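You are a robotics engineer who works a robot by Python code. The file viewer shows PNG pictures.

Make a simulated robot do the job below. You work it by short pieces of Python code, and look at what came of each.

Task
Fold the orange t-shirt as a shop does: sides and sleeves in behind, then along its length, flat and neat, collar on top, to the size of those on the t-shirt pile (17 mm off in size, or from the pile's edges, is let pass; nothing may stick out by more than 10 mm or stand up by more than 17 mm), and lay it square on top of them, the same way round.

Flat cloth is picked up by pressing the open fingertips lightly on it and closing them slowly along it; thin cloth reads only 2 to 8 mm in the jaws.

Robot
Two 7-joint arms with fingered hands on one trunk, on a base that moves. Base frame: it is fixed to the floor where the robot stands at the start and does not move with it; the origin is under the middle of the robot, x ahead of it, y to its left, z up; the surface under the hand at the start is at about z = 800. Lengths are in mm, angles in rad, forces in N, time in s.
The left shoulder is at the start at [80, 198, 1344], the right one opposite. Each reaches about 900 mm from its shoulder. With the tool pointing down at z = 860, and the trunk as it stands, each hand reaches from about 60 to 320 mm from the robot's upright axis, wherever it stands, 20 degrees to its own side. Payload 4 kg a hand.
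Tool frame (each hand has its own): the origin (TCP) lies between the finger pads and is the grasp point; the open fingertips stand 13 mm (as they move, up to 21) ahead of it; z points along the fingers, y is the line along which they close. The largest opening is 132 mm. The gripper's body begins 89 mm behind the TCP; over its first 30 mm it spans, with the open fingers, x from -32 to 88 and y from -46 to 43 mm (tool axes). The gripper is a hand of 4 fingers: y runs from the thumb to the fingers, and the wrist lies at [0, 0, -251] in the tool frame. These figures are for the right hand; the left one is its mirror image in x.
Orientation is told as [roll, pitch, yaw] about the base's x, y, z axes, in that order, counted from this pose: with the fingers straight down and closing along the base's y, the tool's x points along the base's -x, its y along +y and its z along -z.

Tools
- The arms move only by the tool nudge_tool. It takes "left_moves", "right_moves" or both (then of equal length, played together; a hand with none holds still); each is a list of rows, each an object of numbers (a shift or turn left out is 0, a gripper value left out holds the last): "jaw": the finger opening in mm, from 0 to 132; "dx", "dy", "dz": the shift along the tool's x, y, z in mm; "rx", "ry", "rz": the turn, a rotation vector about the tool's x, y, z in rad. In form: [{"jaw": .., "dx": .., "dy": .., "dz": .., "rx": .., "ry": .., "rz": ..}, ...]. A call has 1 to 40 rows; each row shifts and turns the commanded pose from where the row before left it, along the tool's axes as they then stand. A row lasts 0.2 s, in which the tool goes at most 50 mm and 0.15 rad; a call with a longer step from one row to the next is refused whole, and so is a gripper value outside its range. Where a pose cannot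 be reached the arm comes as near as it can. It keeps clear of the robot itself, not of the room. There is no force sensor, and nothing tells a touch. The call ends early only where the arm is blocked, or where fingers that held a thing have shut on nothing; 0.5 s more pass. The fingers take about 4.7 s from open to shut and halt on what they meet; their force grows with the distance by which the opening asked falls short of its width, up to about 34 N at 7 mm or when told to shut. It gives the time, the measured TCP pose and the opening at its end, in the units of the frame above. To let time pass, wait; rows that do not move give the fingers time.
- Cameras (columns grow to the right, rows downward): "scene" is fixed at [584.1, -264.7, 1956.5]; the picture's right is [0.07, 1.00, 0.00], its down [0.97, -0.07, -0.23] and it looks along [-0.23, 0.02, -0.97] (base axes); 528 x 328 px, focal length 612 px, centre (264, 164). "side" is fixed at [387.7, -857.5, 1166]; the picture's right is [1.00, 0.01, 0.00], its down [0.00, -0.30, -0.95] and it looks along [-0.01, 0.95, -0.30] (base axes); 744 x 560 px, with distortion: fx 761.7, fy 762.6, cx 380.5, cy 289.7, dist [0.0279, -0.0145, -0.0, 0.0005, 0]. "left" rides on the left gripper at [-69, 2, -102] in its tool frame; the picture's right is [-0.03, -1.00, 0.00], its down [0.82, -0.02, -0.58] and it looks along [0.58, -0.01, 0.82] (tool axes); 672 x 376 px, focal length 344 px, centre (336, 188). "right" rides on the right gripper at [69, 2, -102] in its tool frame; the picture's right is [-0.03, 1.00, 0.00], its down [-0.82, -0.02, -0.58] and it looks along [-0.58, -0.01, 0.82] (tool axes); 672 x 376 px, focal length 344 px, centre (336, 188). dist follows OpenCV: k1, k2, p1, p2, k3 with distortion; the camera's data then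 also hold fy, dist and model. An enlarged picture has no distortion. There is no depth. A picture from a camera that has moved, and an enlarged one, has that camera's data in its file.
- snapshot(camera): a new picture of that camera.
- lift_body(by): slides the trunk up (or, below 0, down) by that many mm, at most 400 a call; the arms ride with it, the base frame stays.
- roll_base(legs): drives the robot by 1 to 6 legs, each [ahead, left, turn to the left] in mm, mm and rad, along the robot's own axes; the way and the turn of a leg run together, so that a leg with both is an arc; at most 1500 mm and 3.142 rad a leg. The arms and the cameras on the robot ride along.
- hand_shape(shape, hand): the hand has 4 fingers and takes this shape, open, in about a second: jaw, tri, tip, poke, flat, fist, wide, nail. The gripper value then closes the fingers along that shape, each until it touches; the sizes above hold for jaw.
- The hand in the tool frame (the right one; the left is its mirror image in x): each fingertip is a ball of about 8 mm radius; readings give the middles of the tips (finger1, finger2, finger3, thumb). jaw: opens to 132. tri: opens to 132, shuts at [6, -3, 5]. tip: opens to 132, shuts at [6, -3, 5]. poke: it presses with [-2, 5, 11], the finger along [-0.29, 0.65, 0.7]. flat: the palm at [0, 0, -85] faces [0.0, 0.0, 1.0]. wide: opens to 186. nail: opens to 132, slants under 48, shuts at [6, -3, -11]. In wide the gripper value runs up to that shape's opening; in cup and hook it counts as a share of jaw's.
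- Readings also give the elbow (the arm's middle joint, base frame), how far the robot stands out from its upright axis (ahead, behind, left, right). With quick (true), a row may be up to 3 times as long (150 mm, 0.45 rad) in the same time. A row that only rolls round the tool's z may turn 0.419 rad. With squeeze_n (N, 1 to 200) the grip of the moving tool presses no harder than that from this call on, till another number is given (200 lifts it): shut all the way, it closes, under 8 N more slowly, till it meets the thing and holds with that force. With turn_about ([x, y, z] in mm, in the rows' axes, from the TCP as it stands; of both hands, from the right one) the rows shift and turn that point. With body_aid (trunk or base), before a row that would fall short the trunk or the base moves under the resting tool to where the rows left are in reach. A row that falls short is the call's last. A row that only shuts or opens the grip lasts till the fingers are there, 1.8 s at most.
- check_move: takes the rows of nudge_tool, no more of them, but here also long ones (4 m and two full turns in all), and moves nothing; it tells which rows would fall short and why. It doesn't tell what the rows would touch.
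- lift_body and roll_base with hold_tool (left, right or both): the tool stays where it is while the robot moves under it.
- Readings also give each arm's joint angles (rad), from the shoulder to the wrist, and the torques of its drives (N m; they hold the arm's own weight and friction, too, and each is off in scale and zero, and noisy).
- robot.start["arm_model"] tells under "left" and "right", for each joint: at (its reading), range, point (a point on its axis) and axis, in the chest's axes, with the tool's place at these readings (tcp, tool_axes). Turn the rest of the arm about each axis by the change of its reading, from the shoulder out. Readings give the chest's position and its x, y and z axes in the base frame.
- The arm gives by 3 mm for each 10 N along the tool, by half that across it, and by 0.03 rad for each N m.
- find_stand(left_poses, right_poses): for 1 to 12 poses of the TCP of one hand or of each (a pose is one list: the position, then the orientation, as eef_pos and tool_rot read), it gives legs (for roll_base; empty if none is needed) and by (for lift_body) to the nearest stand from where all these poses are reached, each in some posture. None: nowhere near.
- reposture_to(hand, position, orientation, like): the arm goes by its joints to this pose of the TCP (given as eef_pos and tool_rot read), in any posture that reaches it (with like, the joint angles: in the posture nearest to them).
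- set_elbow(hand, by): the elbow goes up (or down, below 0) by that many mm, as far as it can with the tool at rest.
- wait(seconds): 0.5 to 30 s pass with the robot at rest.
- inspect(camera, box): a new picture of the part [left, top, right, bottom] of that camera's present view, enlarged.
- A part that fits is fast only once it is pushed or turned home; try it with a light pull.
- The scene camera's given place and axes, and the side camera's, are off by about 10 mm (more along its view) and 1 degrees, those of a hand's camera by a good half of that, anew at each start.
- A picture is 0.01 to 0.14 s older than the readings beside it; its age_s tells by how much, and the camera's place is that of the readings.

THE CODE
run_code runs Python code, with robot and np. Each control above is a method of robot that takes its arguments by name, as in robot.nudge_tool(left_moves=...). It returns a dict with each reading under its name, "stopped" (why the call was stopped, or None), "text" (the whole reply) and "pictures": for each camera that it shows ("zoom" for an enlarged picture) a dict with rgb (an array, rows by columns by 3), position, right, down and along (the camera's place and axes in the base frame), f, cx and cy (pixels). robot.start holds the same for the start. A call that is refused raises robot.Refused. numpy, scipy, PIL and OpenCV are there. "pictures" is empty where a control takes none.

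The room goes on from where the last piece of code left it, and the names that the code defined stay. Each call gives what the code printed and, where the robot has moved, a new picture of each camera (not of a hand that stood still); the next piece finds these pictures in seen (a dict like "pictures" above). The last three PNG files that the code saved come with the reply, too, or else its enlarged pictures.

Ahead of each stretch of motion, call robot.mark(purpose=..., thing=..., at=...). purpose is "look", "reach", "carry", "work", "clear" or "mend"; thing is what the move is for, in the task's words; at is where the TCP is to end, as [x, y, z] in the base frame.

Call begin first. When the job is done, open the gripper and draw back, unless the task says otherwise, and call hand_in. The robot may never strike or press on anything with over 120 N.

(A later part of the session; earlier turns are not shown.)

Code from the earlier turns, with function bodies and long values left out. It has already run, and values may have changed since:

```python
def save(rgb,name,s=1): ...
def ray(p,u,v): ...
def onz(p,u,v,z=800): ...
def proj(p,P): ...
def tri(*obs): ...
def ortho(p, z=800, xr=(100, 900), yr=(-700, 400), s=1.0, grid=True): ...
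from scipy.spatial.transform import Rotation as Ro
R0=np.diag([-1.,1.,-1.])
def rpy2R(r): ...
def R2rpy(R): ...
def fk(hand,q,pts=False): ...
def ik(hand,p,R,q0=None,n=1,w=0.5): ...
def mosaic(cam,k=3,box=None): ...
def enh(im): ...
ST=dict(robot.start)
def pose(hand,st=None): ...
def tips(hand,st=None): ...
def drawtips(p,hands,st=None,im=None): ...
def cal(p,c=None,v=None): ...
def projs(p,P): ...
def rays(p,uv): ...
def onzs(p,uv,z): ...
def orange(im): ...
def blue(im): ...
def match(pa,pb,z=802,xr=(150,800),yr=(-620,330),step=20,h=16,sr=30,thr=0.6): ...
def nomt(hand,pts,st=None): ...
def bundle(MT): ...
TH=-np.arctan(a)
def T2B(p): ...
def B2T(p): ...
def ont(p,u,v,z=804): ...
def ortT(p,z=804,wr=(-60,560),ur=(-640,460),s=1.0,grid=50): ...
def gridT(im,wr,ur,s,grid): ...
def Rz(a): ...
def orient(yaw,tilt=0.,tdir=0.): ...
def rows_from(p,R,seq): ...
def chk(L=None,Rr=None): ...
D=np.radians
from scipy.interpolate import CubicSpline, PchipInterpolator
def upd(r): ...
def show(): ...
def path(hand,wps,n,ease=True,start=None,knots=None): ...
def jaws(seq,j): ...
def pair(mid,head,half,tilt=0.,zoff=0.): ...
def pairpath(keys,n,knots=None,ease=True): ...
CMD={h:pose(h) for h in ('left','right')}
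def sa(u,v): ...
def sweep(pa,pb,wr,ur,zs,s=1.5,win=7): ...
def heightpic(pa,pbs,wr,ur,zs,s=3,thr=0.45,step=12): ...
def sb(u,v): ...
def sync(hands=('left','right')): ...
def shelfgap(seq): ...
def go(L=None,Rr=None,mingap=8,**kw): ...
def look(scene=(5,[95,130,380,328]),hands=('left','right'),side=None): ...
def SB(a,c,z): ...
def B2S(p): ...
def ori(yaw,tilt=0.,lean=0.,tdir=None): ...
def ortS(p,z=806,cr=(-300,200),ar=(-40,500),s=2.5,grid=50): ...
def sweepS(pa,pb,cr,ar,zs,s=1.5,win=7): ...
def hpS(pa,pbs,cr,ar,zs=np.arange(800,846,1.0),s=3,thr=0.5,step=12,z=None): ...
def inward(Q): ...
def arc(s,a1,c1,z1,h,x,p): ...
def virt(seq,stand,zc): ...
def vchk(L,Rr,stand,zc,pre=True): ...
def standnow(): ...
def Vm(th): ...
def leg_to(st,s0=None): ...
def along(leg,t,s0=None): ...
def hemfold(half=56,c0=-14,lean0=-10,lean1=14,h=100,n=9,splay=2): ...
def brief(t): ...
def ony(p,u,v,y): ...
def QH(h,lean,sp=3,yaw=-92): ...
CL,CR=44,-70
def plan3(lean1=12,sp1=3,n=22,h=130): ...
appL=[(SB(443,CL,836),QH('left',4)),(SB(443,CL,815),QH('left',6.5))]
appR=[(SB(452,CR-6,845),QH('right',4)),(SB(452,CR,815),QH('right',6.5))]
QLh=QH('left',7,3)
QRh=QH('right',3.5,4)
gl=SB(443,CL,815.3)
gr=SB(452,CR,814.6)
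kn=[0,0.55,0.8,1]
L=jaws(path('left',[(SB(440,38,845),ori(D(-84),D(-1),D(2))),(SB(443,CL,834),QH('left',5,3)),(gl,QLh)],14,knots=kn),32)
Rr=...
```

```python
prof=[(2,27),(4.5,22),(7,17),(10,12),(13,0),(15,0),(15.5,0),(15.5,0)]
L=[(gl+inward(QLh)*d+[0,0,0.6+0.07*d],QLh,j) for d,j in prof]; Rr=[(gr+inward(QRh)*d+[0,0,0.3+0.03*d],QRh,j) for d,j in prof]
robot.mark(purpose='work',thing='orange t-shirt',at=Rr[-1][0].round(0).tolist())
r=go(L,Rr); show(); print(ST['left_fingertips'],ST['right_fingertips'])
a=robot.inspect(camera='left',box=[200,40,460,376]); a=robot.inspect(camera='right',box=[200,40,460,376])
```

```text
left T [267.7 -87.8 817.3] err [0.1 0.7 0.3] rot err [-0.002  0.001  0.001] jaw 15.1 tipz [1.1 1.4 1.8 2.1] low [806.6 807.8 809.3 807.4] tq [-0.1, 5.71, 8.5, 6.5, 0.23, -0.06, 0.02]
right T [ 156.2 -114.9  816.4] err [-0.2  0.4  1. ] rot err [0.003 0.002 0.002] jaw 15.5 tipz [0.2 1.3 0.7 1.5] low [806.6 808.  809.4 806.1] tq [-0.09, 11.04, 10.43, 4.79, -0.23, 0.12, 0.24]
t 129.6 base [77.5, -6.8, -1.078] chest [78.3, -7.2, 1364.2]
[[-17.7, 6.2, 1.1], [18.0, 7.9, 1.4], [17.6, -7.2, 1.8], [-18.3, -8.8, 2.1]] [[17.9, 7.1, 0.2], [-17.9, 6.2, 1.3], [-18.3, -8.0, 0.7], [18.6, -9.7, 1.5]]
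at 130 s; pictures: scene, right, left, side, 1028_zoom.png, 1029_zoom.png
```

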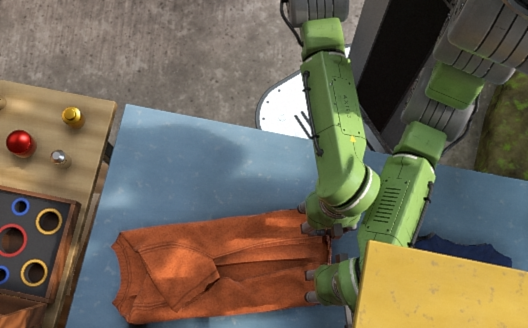

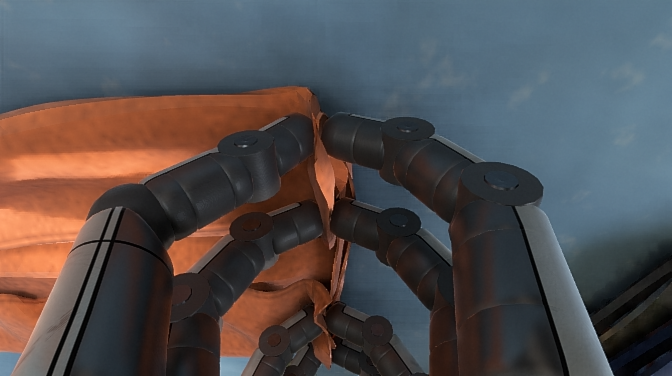

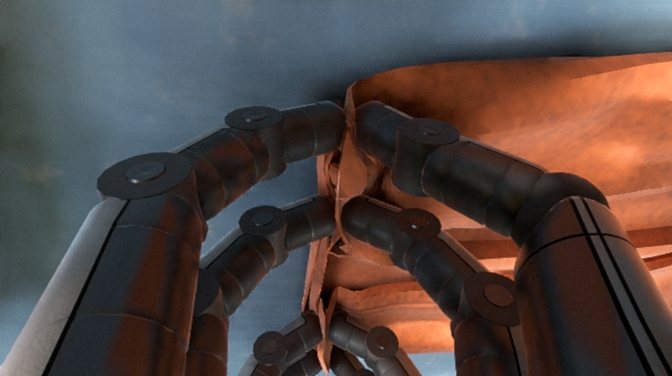

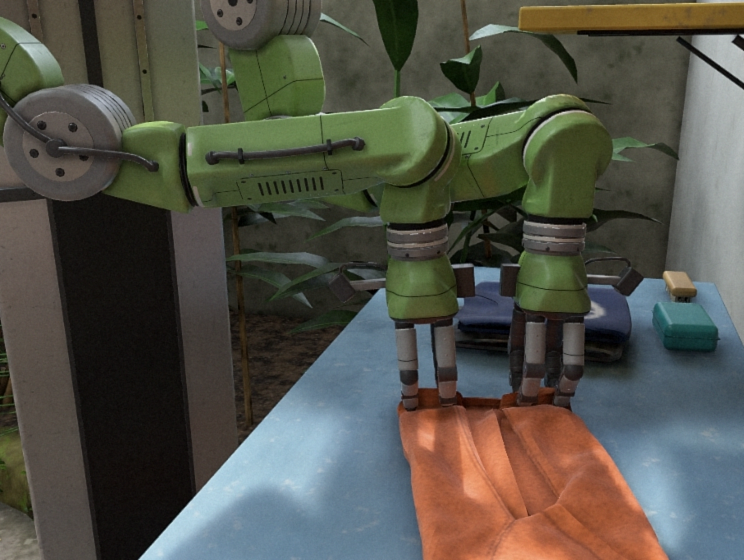

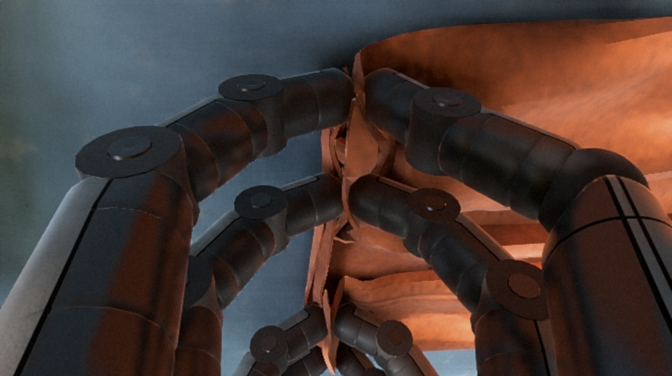

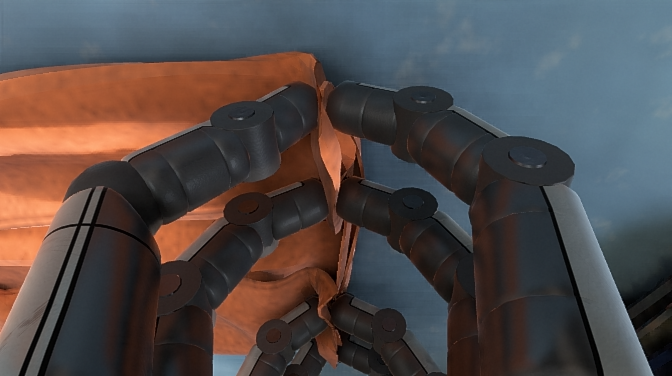

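```python
s0={h:B2S(CMD[h][0]) for h in CMD}; print(s0)
END={'left':(88,CL+1),'right':(79,CR+1)}
def hempose(h,k,hh=130,lean1=12):
    a0,c0,z0=s0[h]; a1,c1=END[h]
    a=a0+(a1-a0)*(0.35*k+0.65*(0.5-0.5*np.cos(np.pi*k))); z=z0+(838-z0)*k+hh*np.sin(np.pi*k)
    l0=7 if h=='left' else 3.5; sp=3 if h=='left' else 4-k
    ln=float(PchipInterpolator([0,0.16,0.45,1],[l0,-7,0,lean1])(k))
    return (SB(a,c0+(c1-c0)*k,z),QH(h,ln,sp,-92+4*k))
ks=[0.01,0.03,0.06,0.10,0.145,0.19,0.24,0.29,0.33,0.35]
L=[hempose('left',k) for k in ks]; Rr=[hempose('right',k) for k in ks]
robot.mark(purpose='work',thing='orange t-shirt',at=hempose('right',1)[0].round(0).tolist())
r=go(L,Rr,mingap=2); show()
```

```text
{'left': array([427.50638355,  43.55519758, 816.985     ]), 'right': array([436.51187543, -70.60662787, 815.365     ])}
left T [ 300.  -185.1  940.2] err [0.2 0.1 0. ] rot err [-0.001  0.001 -0.002] jaw 14.0 tipz [1.1 1.  2.9 2.1] low [930.5 932.4 930.  928.7] tq [-0.14, 10.21, 12.73, 6.37, 0.04, -0.09, 0.03]
right T [ 189.6 -217.3  939. ] err [-0.6 -0.  -0.1] rot err [-0.    -0.003 -0.002] jaw 15.5 tipz [0.2 1.1 0.7 1.5] low [930.  931.5 931.1 927.8] tq [-0.1, 12.95, 12.02, 5.63, -0.06, 0.16, 0.2]
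t 132.6 base [77.5, -6.9, -1.078] chest [78.9, -8.6, 1366.4]
at 133 s; pictures: scene, right, left, side
```

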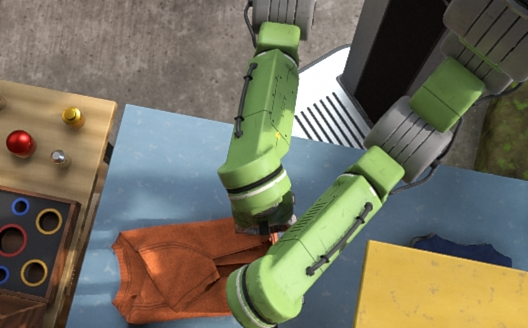

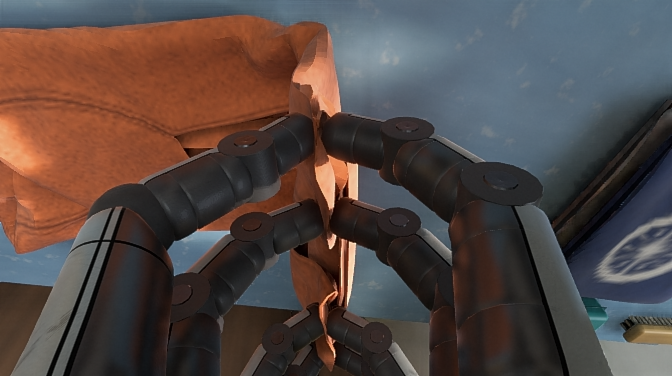

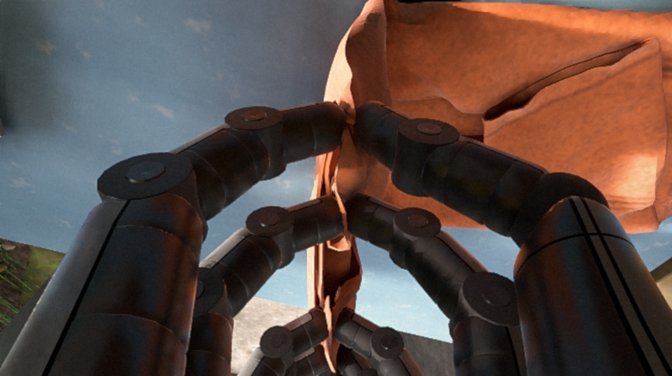

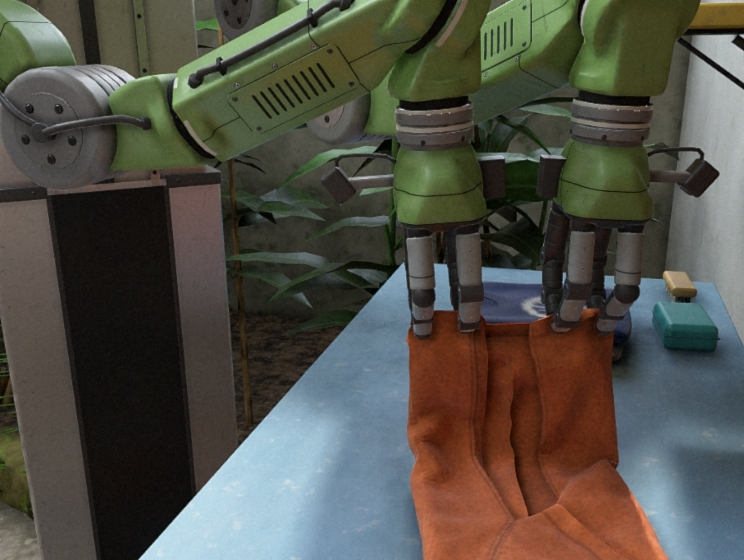

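```python
ks=[0.375,0.42,0.475,0.53,0.585,0.64,0.695,0.75,0.805,0.86,0.91,0.95,0.98,1.0]
L=[hempose('left',k) for k in ks]; Rr=[hempose('right',k) for k in ks]
r=go(L,Rr); show()
C12={'right':cal(mosaic('right',2)),'left':cal(mosaic('left',2)),'scene':cal(mosaic('scene',5,[90,190,280,328])),'side':cal(mosaic('side',3,[360,420,744,560]))}
save(np.hstack([ortS(C12[k],z=812,cr=(-150,120),ar=(0,300),s=2) for k in ('scene','left','right')]),'a.png'); save(C12['side']['rgb'],'b.png')
```

```text
left T [ 374.3 -411.   838.3] err [ 0.1 -0.   0.3] rot err [ 0.004 -0.    -0.002] jaw 14.0 tipz [1.1 1.  3.  2.1] low [826.9 829.4 829.9 828.9] tq [0.02, 17.42, 13.09, 6.47, 0.16, -0.29, 0.03]
right T [ 268.8 -455.1  839. ] err [ 0.2 -0.3  1. ] rot err [ 0.    -0.002 -0.003] jaw 14.8 tipz [0.2 1.7 0.7 1.5] low [828.5 828.7 832.8 830.7] tq [-0.06, 16.71, 12.36, 5.81, -0.38, -0.18, 0.23]
t 136.0 base [77.5, -6.9, -1.078] chest [79.2, -10.2, 1367.1]
at 137 s; pictures: scene, right, left, side, a.png, b.png
```

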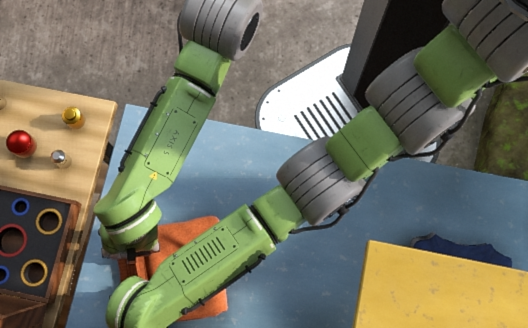

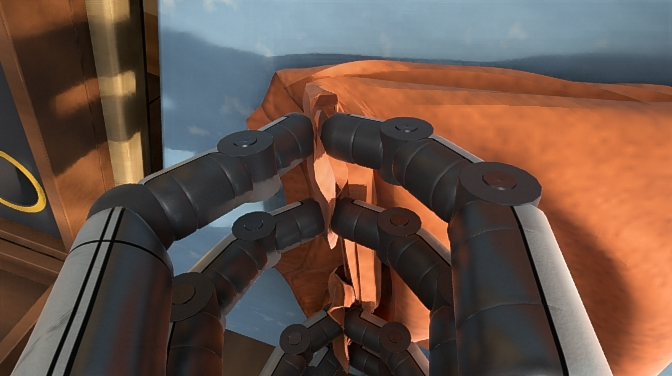

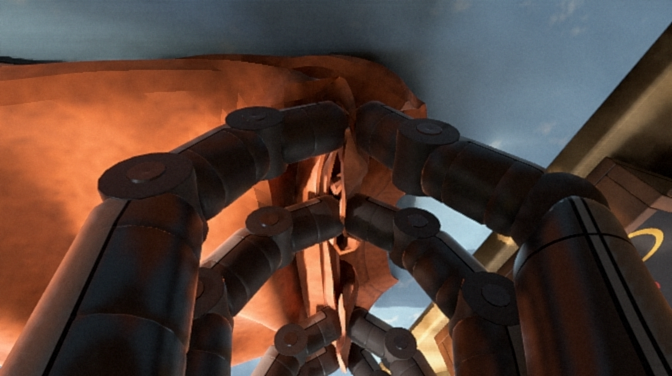

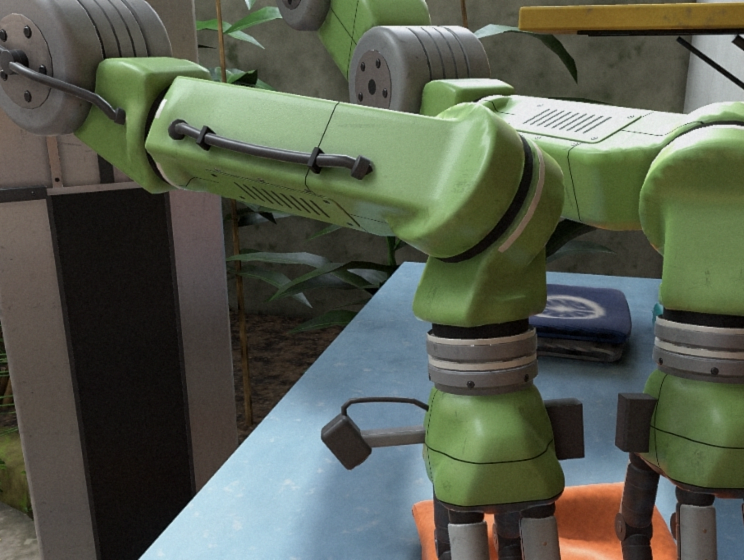

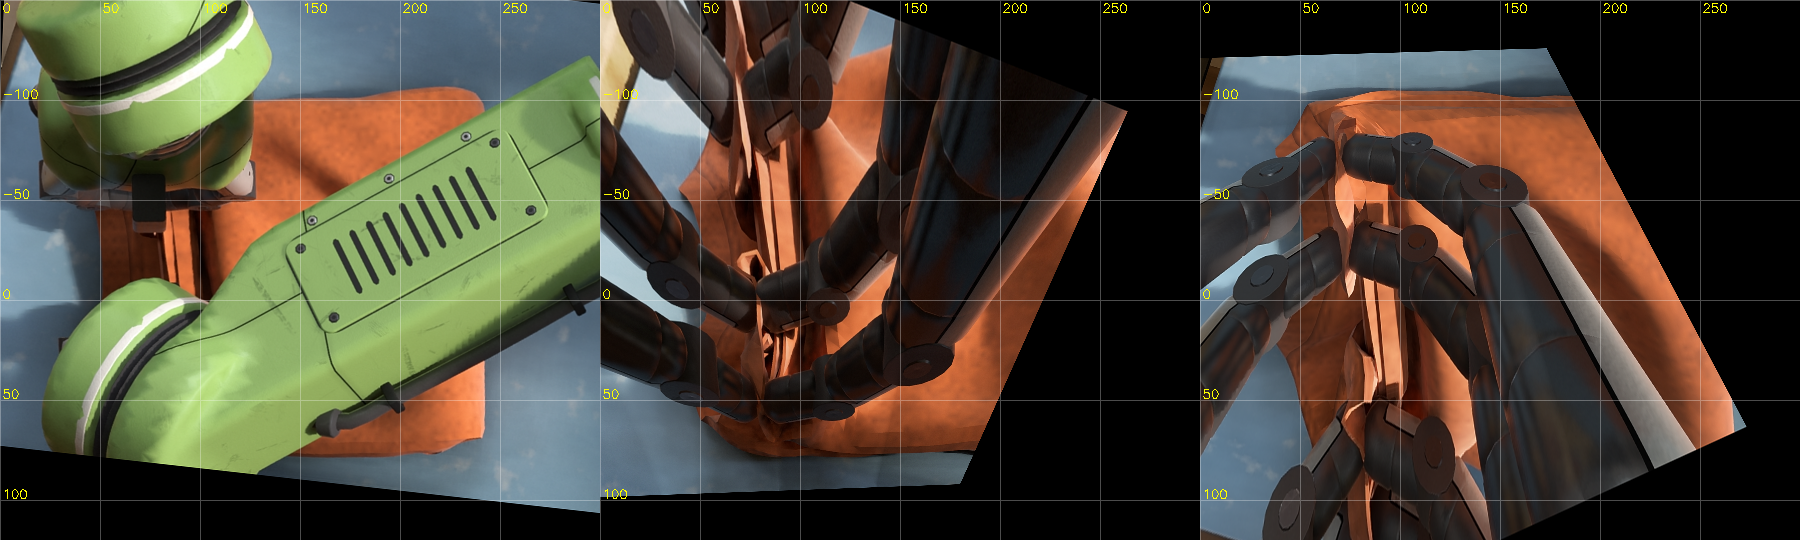

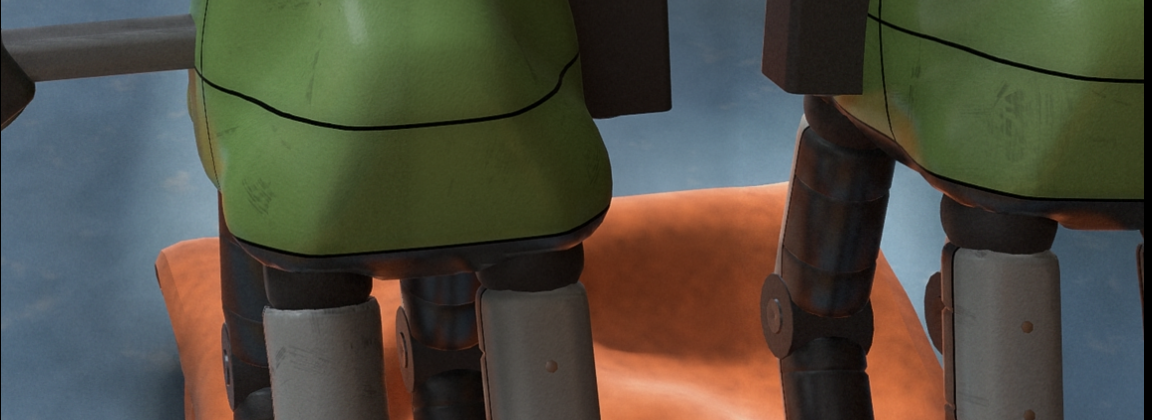

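```python
def rel(h):
    a1,c1=END[h]; sp=3
    s=[(SB(a1+da,c1,838+dz),QH(h,12+e,sp,-88),j) for da,dz,e,j in [(3,0,0,20),(5,3,0,26),(6,6,0,32),(2,7,0,34),(-10,7,1,34),(-25,7,2,34),(-38,7,3,34),(-46,11,4,34)]]
    out=12 if h=='left' else -25
    s+=jaws(path(h,[(SB(a1-38,c1,880),QH(h,15,sp,-88)),(SB(180,c1+out*0.5,905),QH(h,8,sp,-89)),(SB(300,c1+out,900),QH(h,5,sp,-90))],12,start=s[-1][:2]),[34]*3+[44]*9)
    return s
L=rel('left'); Rr=rel('right')
robot.mark(purpose='clear',thing='orange t-shirt',at=Rr[-1][0].round(0).tolist())
go(L,Rr,dry=True)
```

```text
shelf gap 43
shelf gap 112
left_moves 20 35.6 0.028
right_moves 20 37.0 0.027
left hand would fall short: row 8 (row 8: joint 5 at its end (1 is at the shoulder); short by 3.0 mm and 0.0 rad; another posture of the arm reaches the last pose; with body_aid the robot looks for a place from which the rows are in reach)
at 137 s; pictures: scene, side
```

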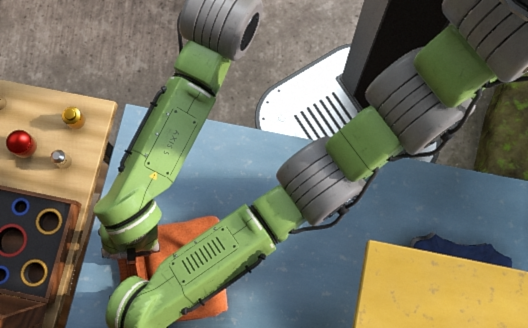

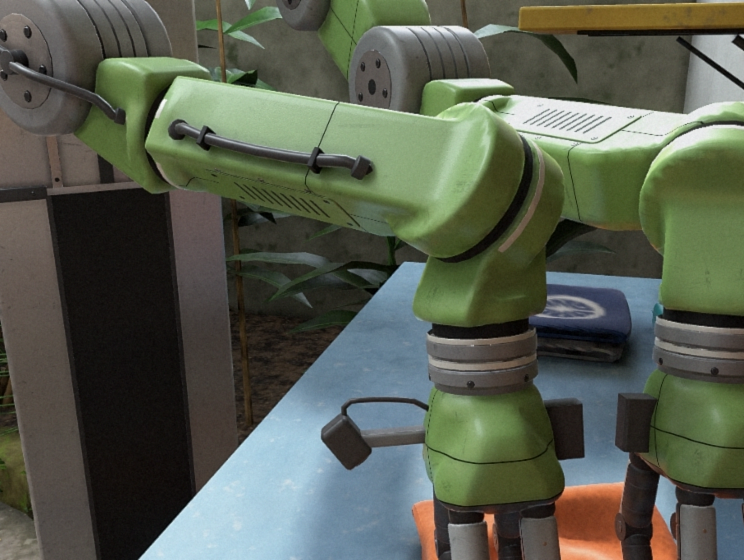

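```python
def rel(h):
    a1,c1=END[h]; sp=3
    s=[(SB(a1+da,c1,838+dz),QH(h,12+e,sp,-88),j) for da,dz,e,j in [(3,0,0,20),(5,3,0,26),(6,6,0,32),(2,7,0,34),(-10,7,0,34),(-25,7,0.5,34),(-38,7,1,34),(-45,11,1,34)]]
    out=12 if h=='left' else -25
    s+=jaws(path(h,[(SB(a1-36,c1,880),QH(h,12,sp,-88)),(SB(180,c1+out*0.5,905),QH(h,8,sp,-89)),(SB(300,c1+out,900),QH(h,5,sp,-90))],12,start=s[-1][:2]),[34]*3+[44]*9)
    return s
L=rel('left'); Rr=rel('right')
r=go(L,Rr); show()
C12={'right':cal(mosaic('right',3,[0,0,400,376])),'left':cal(mosaic('left',3,[280,0,672,376])),'scene':cal(mosaic('scene',6,[90,190,280,328])),'side':cal(mosaic('side',3,[360,420,744,560]))}
save(hpS(C12['scene'],[C12['side'],C12['right'],C12['left']],(-130,100),(10,290),zs=np.arange(800,860,1.0),s=4.5,step=9,z=815),'a.png'); save(C12['side']['rgb'],'b.png')
```

```text
left T [ 320.4 -205.6  899.3] err [ 0.3 -0.  -0.7] rot err [-0.006 -0.002  0.004] jaw 42.8 tipz [6.6 4.7 5.3 5. ] low [881.  884.8 889.7 888.3] tq [-0.91, 10.47, 12.24, 6.26, 0.06, -0.03, 0.04]
right T [ 176.2 -252.3  900.2] err [-0.3  0.1  0.2] rot err [-0.004 -0.002  0.005] jaw 43.2 tipz [5.9 5.  5.6 5.1] low [882.7 885.5 890.3 888.9] tq [0.02, 12.46, 11.48, 5.34, -0.13, 0.06, 0.18]
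t 143.7 base [77.5, -6.9, -1.078] chest [78.9, -8.7, 1365.5]
at 144 s; pictures: scene, right, left, side, a.png, b.png
```

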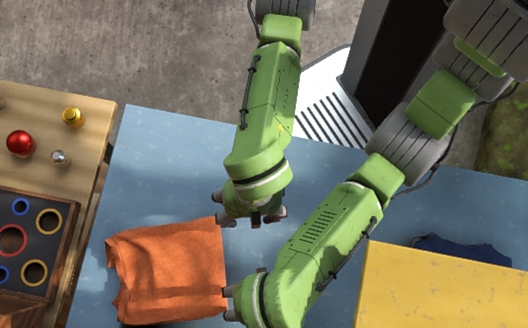

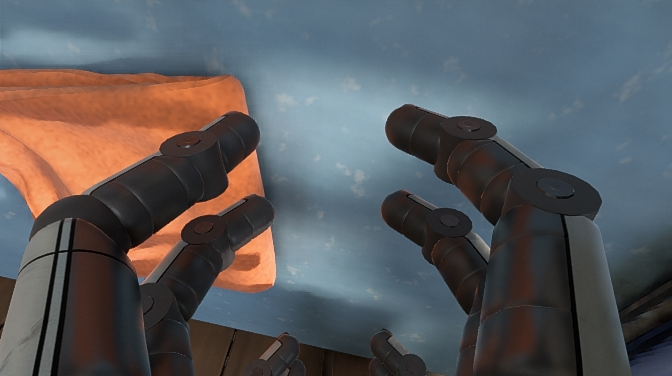

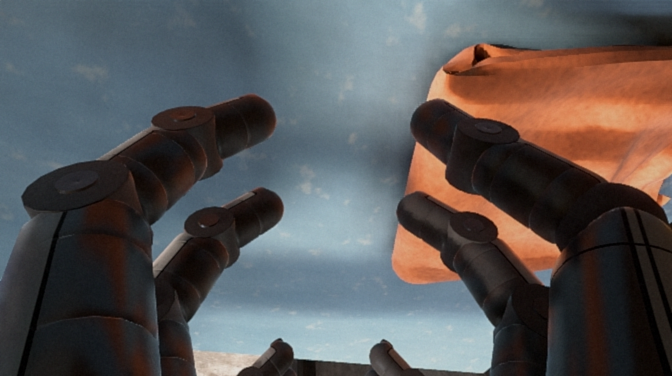

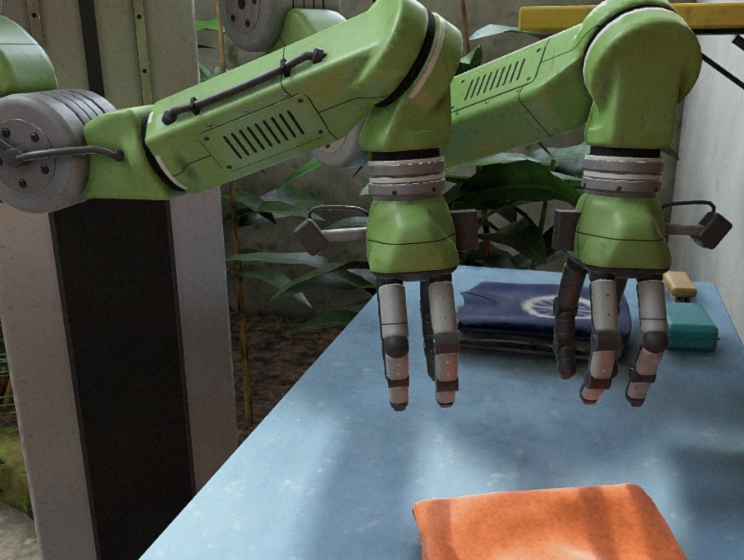

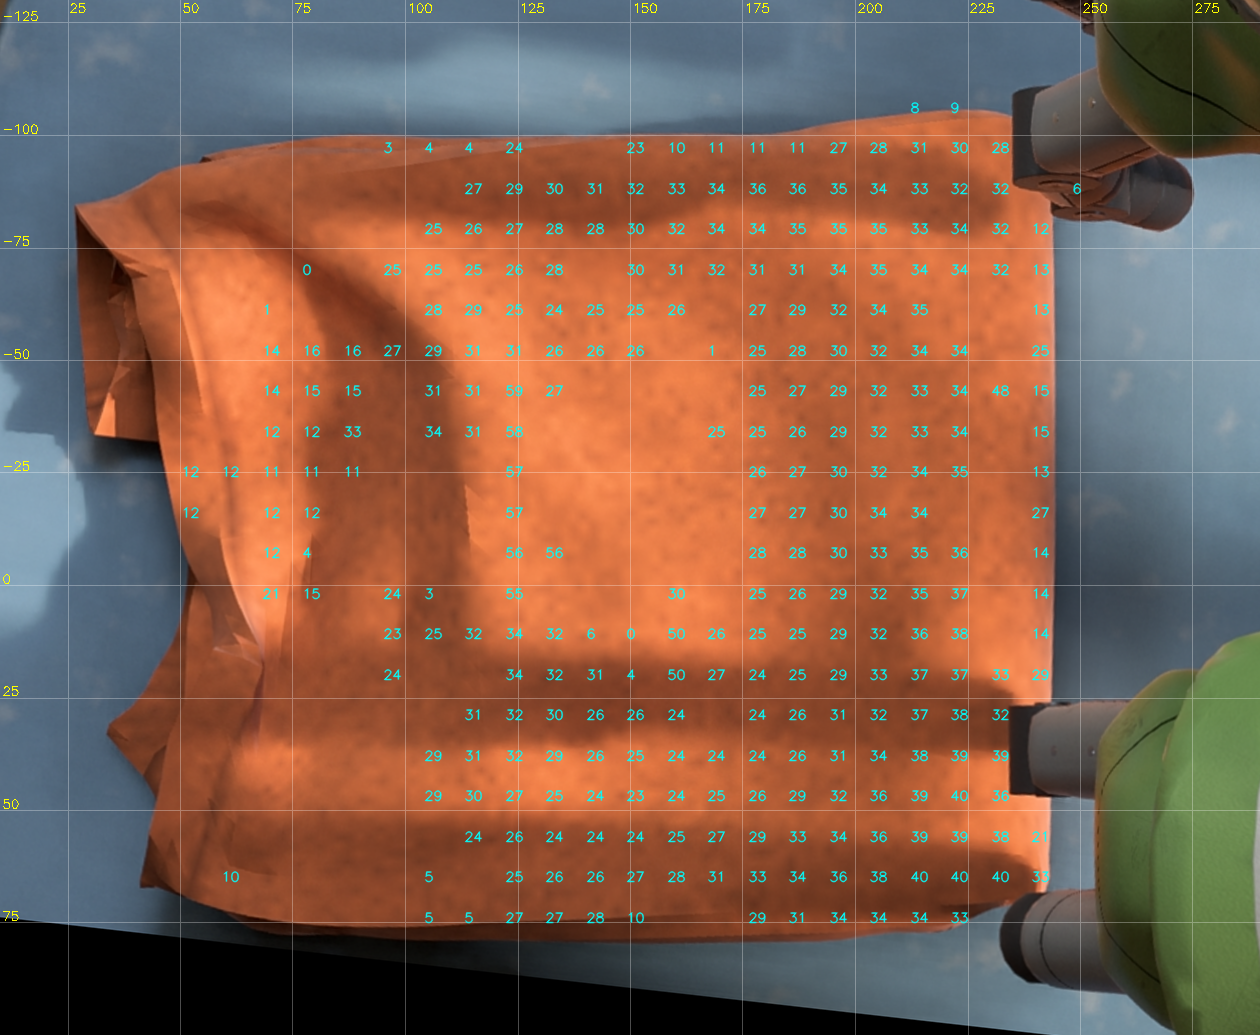

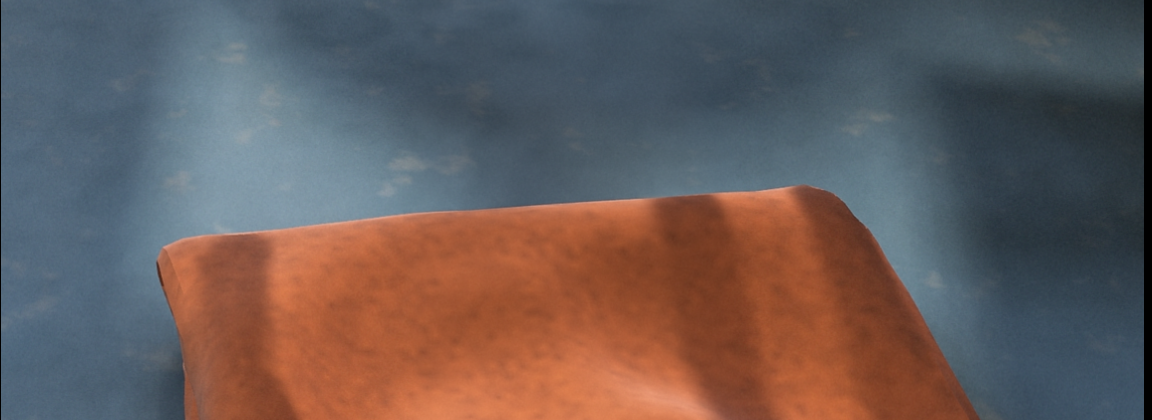

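```python
def tipped(h,ai,zi,lean,op,c,sp=2,yaw=-90):
    """pose whose inner tips' middle is at (ai,c,zi), for this lean and opening"""
    Q=QH(h,lean,sp,yaw); return (SB(ai,c,zi)+Q[:,1]*(op/2+8)-Q[:,2]*5,Q)
CL,CR=44,-69
gL=tipped('left',212,821.5,17,28,CL); gR=tipped('right',212,821.5,17,28,CR)
print(B2S(gL[0]))
def pairT(w,u,z,head,tilt,half=56.5,sp=2):
    """the two hands side by side, in table axes; head: where the fingers tilt to"""
    hb=TH+D(head); f=np.array([np.cos(hb),np.sin(hb),0]); e=np.array([-np.sin(hb),np.cos(hb),0]); out=[]
    for s in (1,-1):
        Q=Ro.from_rotvec(-e*D(tilt)).as_matrix()@Ro.from_rotvec(-s*f*D(sp)).as_matrix()@Rz(hb+np.pi/2)@R0
        out.append((T2B([w,u,z])+s*half*e,Q))
    return out
a_,b_=pairT(*B2T((gL[0]+gR[0])/2),-72,17); print((a_[0]-gL[0]).round(1),Ro.from_matrix(a_[1]@gL[1].T).as_rotvec().round(3),Ro.from_matrix(b_[1]@gR[1].T).as_rotvec().round(3))
```

```text
[234.50056315  43.94239302 819.85035181]
[0.1 0.  0. ] [-0.    -0.002 -0.01 ] [-0.     0.002  0.01 ]
at 144 s; pictures: none, as the robot has not moved
```

```python
show()
sc=cal(mosaic('scene',3)); sd=cal(mosaic('side',2))
save(sc['rgb'],'a.png'); save(sd['rgb'],'b.png')
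save(ortS(sc,825,(-160,140),(-30,330),3,25),'c.png')
```

```text
left T [ 320.4 -205.6  899.3] err [ 0.3 -0.  -0.7] rot err [-0.006 -0.002  0.004] jaw 42.8 tipz [6.6 4.7 5.3 5. ] low [881.  884.8 889.7 888.3] tq [-0.91, 10.47, 12.24, 6.26, 0.06, -0.03, 0.04]
right T [ 176.2 -252.3  900.2] err [-0.3  0.1  0.2] rot err [-0.004 -0.002  0.005] jaw 43.2 tipz [5.9 5.  5.6 5.1] low [882.7 885.5 890.3 888.9] tq [0.02, 12.46, 11.48, 5.34, -0.13, 0.06, 0.18]
t 143.7 base [77.5, -6.9, -1.078] chest [78.9, -8.7, 1365.5]
at 144 s; pictures: a.png, b.png, c.png
```

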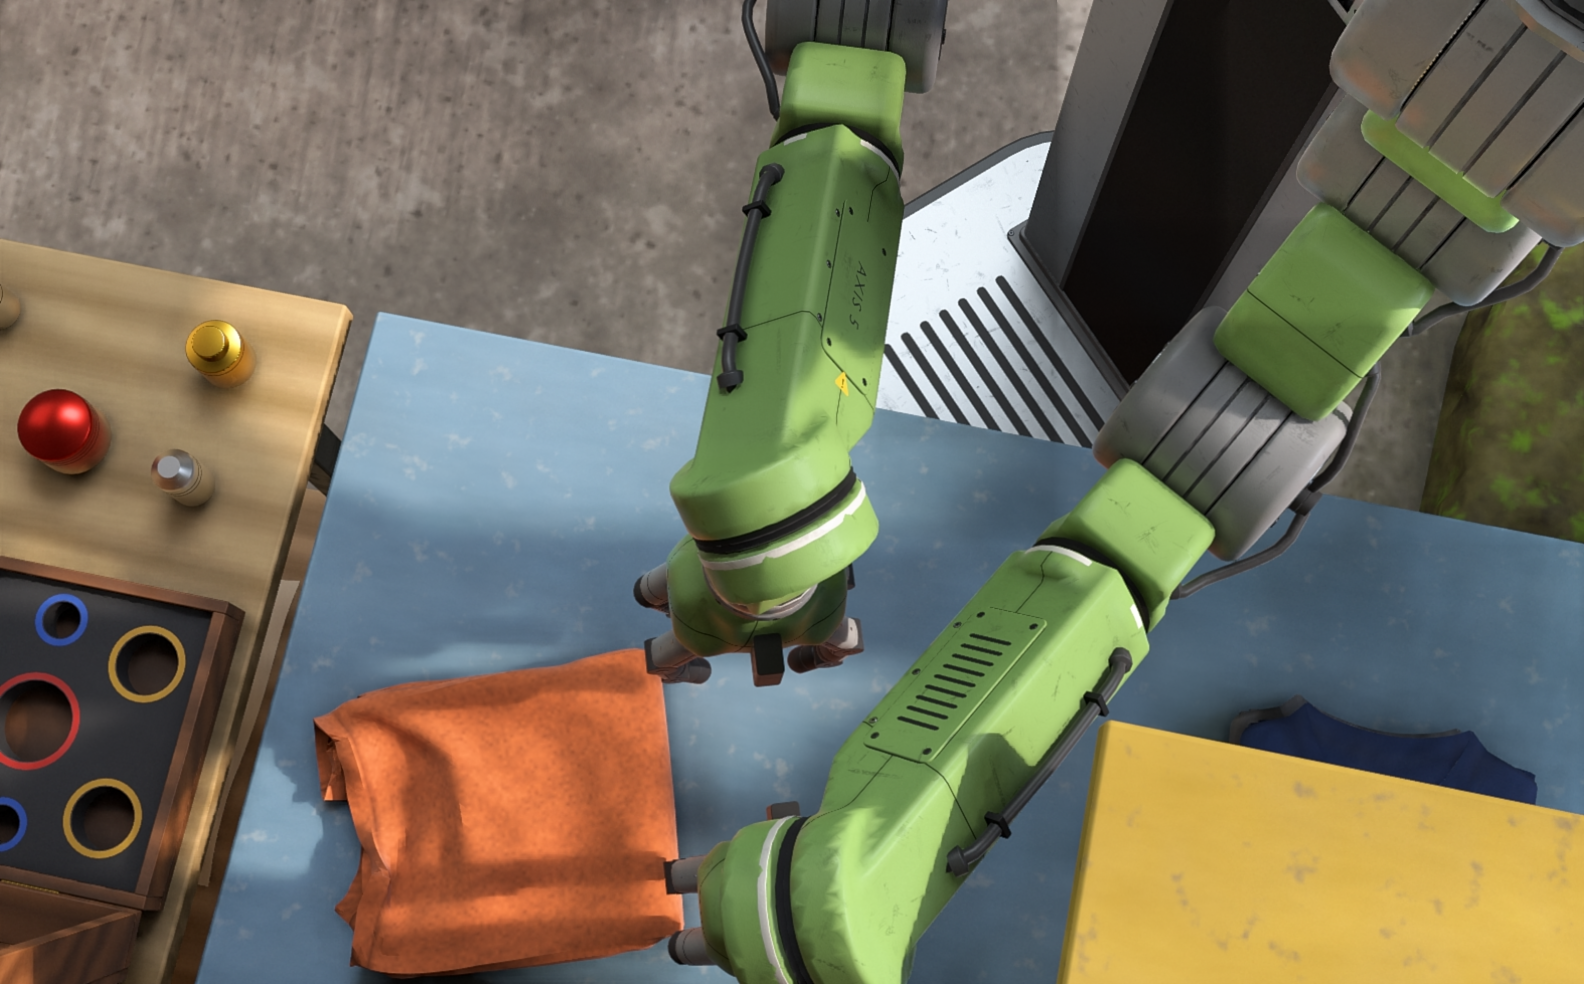

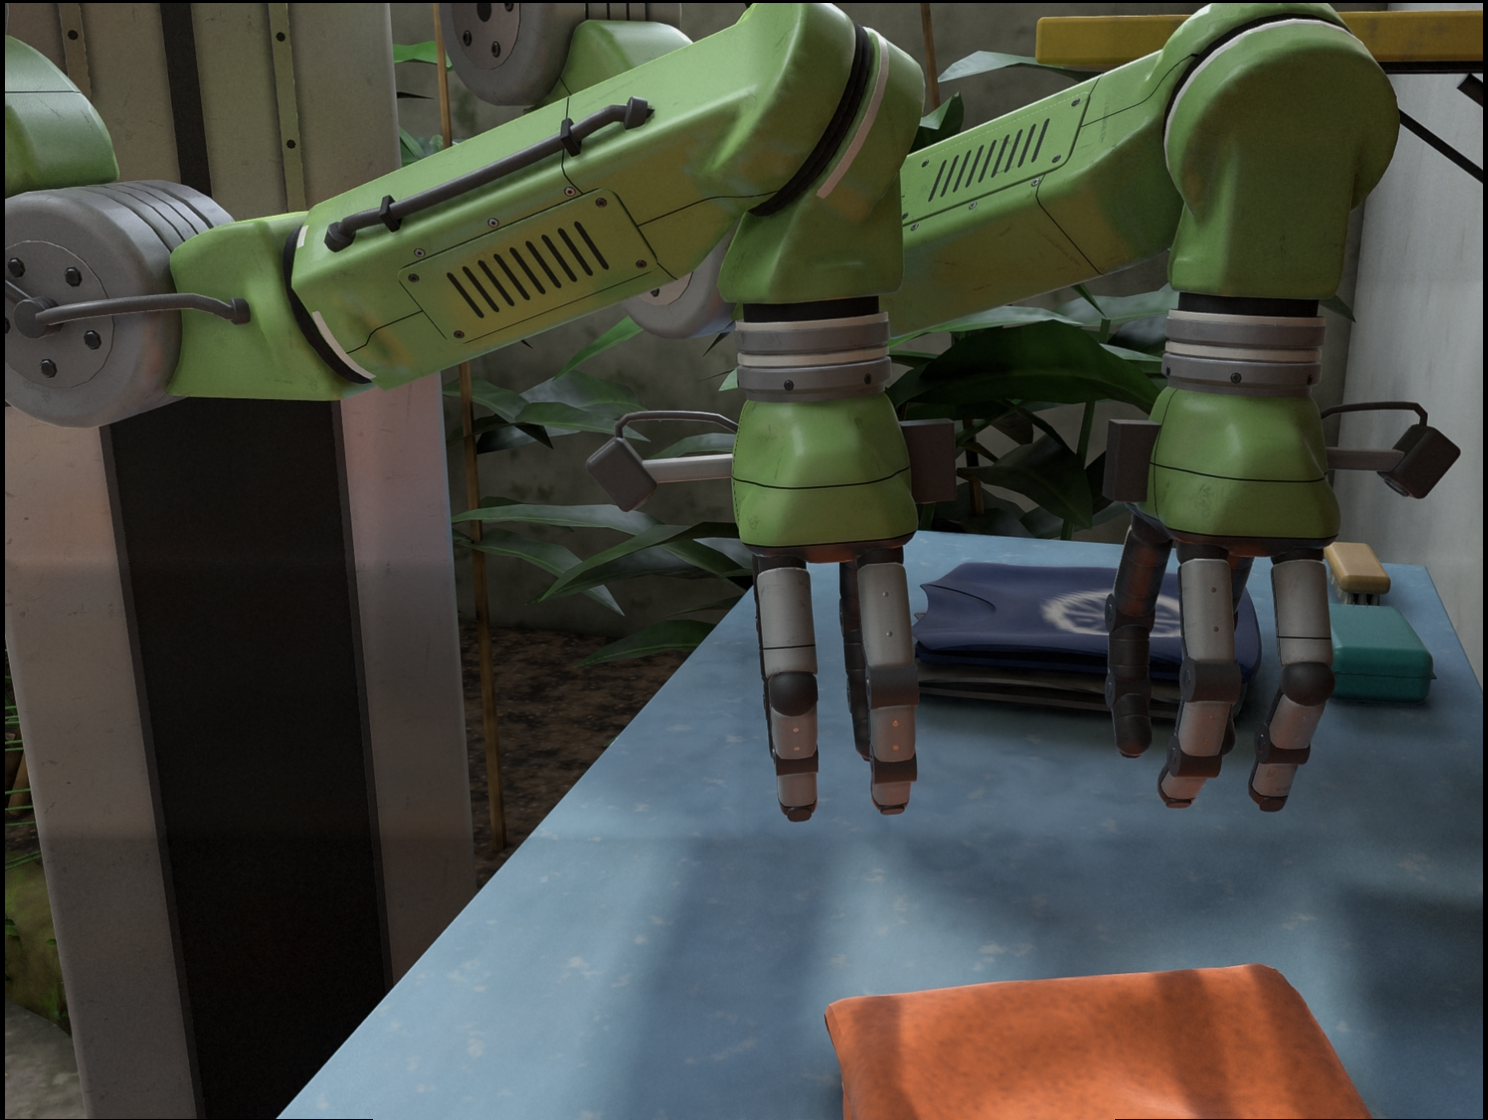

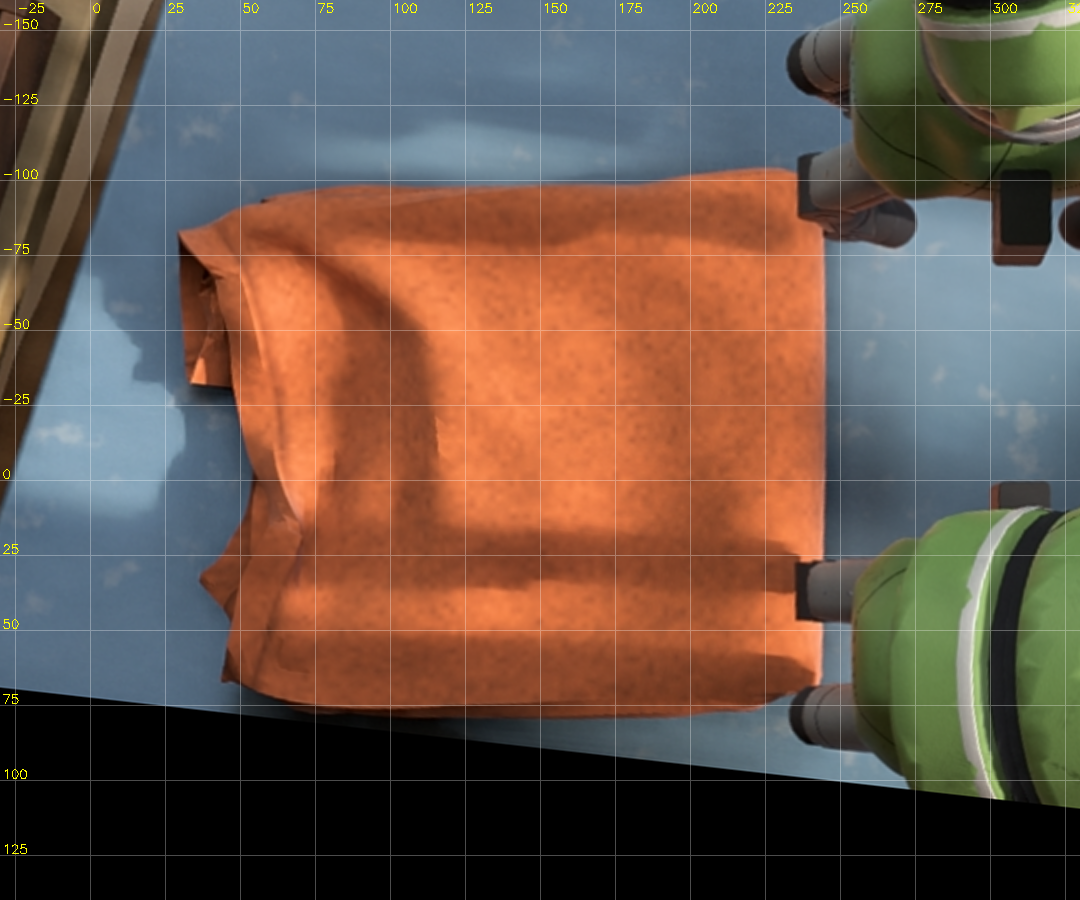

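```python
CL,CR=44,-69
def approach(h,c):
    g=tipped(h,212,821.5,17,28,c)
    pre=tipped(h,215,852,16,28,c)
    return g,pre
gL,pL=approach('left',CL); gR,pR=approach('right',CR)
print(B2S(gL[0]),B2S(gR[0]),B2S(CMD['left'][0]),B2S(CMD['right'][0]))
L=jaws(path('left',[pL],6),28); Rr=jaws(path('right',[pR],6),28)
L2=path('left',[gL],5,start=pL); R2=path('right',[gR],5,start=pR)
cl=[(28-5*i,17+7*i/3) for i in (1,2,3)]
L3=[tipped('left',212,821.5,le,op,CL) for op,le in cl]; R3=[tipped('right',212,821.5,le,op,CR) for op,le in cl]
for s in L3: 
    print(B2S(s[0]).round(1),B2S(s[0]+s[1][:,2]*5+s[1][:,1]*0).round(1))
top=pairT(88,-302,1035,-47,24)
L4=path('left',[(L3[-1][0]+[0,0,60],L3[-1][1]),top[0]],12,start=L3[-1]); R4=path('right',[(R3[-1][0]+[0,0,60],R3[-1][1]),top[1]],12,start=R3[-1])
go(L+L2+L3+L4,Rr+R2+R3+R4,dry=True)
print(B2T(gL[0]),B2T(gR[0]))
```

```text
[234.50056315  43.94239302 819.85035181] [234.50056315 -68.94239302 819.85035181] [300.  57. 900.] [300. -94. 900.]
[232.1  43.9 819.8] [230.4  43.8 815. ]
[229.6  43.9 819.9] [227.8  43.8 815.2]
[227.3  44.  820.2] [225.2  43.8 815.6]
shelf gap 42
shelf gap 95
left_moves 26 35.9 0.055
right_moves 26 33.2 0.06
every row is in reach
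[ 327.87810318 -271.97848942  819.85035181] [ 220.51829183 -306.86180671  819.85035181]
at 144 s; pictures: scene, side
```

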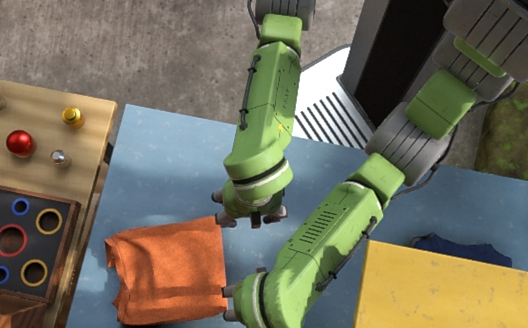

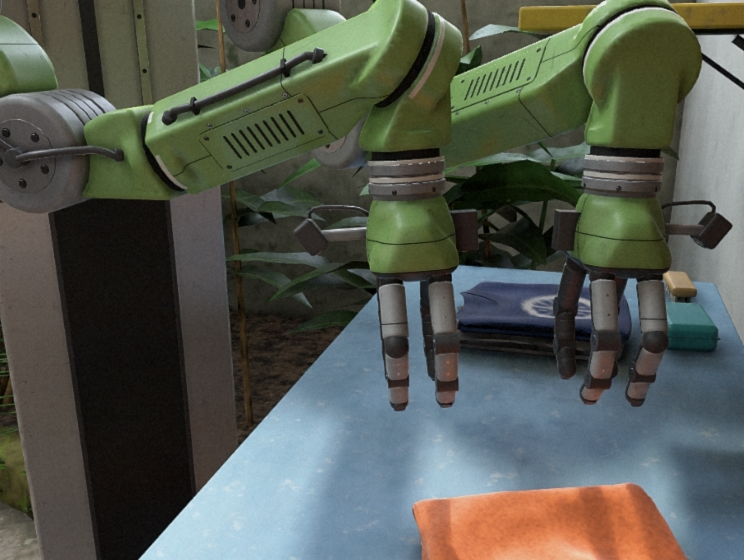

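```python
def laypath(tilt0=24,tilt1=35,u=139,n=8,w0=130,z0=1035,w1=323,z1=864):
    Ls=[];Rs=[]
    for t in np.linspace(0,1,n):
        l,r=pairT(w0+(w1-w0)*t,u,z0+(z1-z0)*t,0,tilt0+(tilt1-tilt0)*t); Ls.append(l); Rs.append(r)
    return Ls,Rs
for tl in [(24,30),(30,40),(35,55),(40,70)]:
    Ls,Rs=laypath(*tl)
    print(tl,shelfgap(Ls))
    for st in [(-260,60,0),(-260,100,0),(-230,60,0),(-300,100,0),(-240,0,0),(-240,0,10)]:
        print('  ',st,[brief(vchk(Ls,Rs,st,zc)) for zc in (1365,1420)])
```

```text
(24, 30) [90, 73, 64, 59, 43, 24, 17, 26]
   (-260, 60, 0) ['ok', 'ok']
   (-260, 100, 0) ['ok', 'ok']
   (-230, 60, 0) ['ok', 'ok']
   (-300, 100, 0) ['ok', 'ok']
   (-240, 0, 0) ["l:1 the arm would meet the robot's bod", "l:1 the arm would meet the robot's bod"]
   (-240, 0, 10) ['ok', 'ok']
(30, 40) [98, 85, 77, 79, 76, 62, 58, 65]
   (-260, 60, 0) ['ok', 'ok']
   (-260, 100, 0) ['ok', 'ok']
   (-230, 60, 0) ['ok', 'ok']
   (-300, 100, 0) ['ok', 'ok']
   (-240, 0, 0) ["l:1 the arm would meet the robot's bod", "l:1, 2, 9 the arm would meet the robot's bod"]
   (-240, 0, 10) ['ok', 'l:9 joint 5 at its end (1 is at the sh']
(35, 55) [104, 97, 92, 96, 108, 113, 117, 130]
   (-260, 60, 0) ['ok', 'ok']
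   (-260, 100, 0) ['ok', 'ok']
   (-230, 60, 0) ['ok', 'ok']
   (-300, 100, 0) ['ok', 'ok']
   (-240, 0, 0) ["l:1, 2, 8, 9 the arm would meet the robot's bod", "l:1, 2, 3, 4, 5, 6, 7, 8, 9 the arm would meet the robot's bod"]
   (-240, 0, 10) ['l:8, 9 joint 3, 5 at its end (1 is at the', 'l:7, 8, 9 joint 5 at its end (1 is at the sh']
(40, 70) [109, 106, 107, 114, 128, 150, 175, 195]
   (-260, 60, 0) ['ok', 'ok']
   (-260, 100, 0) ['ok', 'ok']
   (-230, 60, 0) ['l:1 joint 2, 4 at its end (1 is at the', "l:1 the arm would meet the robot's bod"]
   (-300, 100, 0) ['ok', 'ok']
   (-240, 0, 0) ["l:1, 2, 3, 4, 5, 6, 7, 8, 9 the arm would meet the robot's bod", "l:1, 2, 3, 4, 5, 6, 7, 8, 9 the arm would meet the robot's bod"]
   (-240, 0, 10) ['l:6, 7, 8, 9 joint 5 at its end (1 is at the sh', 'l:5, 6, 7, 8 joint 5 at its end (1 is at the sh']
at 144 s; pictures: scene, side
```

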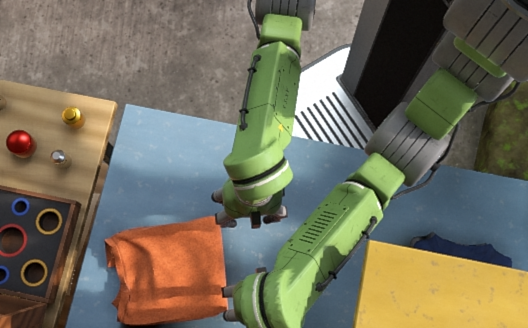

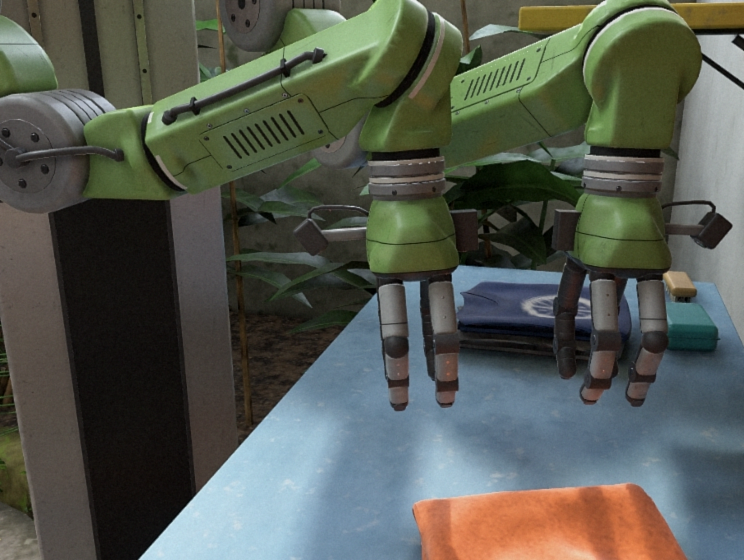

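```python
robot.mark(purpose='reach',thing='orange t-shirt',at=[float(x) for x in gL[0]])
pL=tipped('left',213,856,16,28,CL); pR=tipped('right',213,856,16,28,CR)
L=jaws(path('left',[(SB(262,50,884),QH('left',10,2.5,-90)),pL],6),28); Rr=jaws(path('right',[(SB(262,-80,884),QH('right',10,2.5,-90)),pR],6),28)
r=go(L,Rr); show()
for h in ('left','right'): print(h,np.array([B2S(t) for t in tips(h)]).round(1))
lc=cal(mosaic('left',2)); rc=cal(mosaic('right',2)); sd=cal(mosaic('side',3,[330,330,744,560]))
save(lc['rgb'],'a.png'); save(rc['rgb'],'b.png'); save(sd['rgb'],'c.png')
```

```text
left T [ 328.  -271.5  853.9] err [ 0.3 -0.6 -0.8] rot err [ 0.002  0.002 -0.001] jaw 27.4 tipz [5.2 5.8 5.4 4.9] low [834.3 835.3 847.4 846.2] tq [-0.56, 10.13, 11.86, 6.99, 0.36, -0.21, 0.08]
right T [ 220.  -306.2  855.6] err [-0.2 -0.3  0.9] rot err [ 0.    -0.003 -0.   ] jaw 27.7 tipz [4.5 4.3 4.8 5.1] low [836.4 837.9 849.5 847.9] tq [-0.57, 13.44, 11.82, 5.98, -0.42, -0.17, 0.22]
t 145.4 base [77.5, -6.9, -1.078] chest [79.0, -8.7, 1365.5]
left [[254.4  62.1 842.3]
 [253.3  25.5 843.3]
 [212.4  26.2 855.4]
 [213.5  62.4 854.2]]
right [[255.6 -87.2 844.4]
 [256.  -50.8 845.9]
 [213.6 -51.3 857.5]
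 [213.1 -87.7 855.9]]
at 145 s; pictures: scene, right, left, side, a.png, b.png, c.png
```

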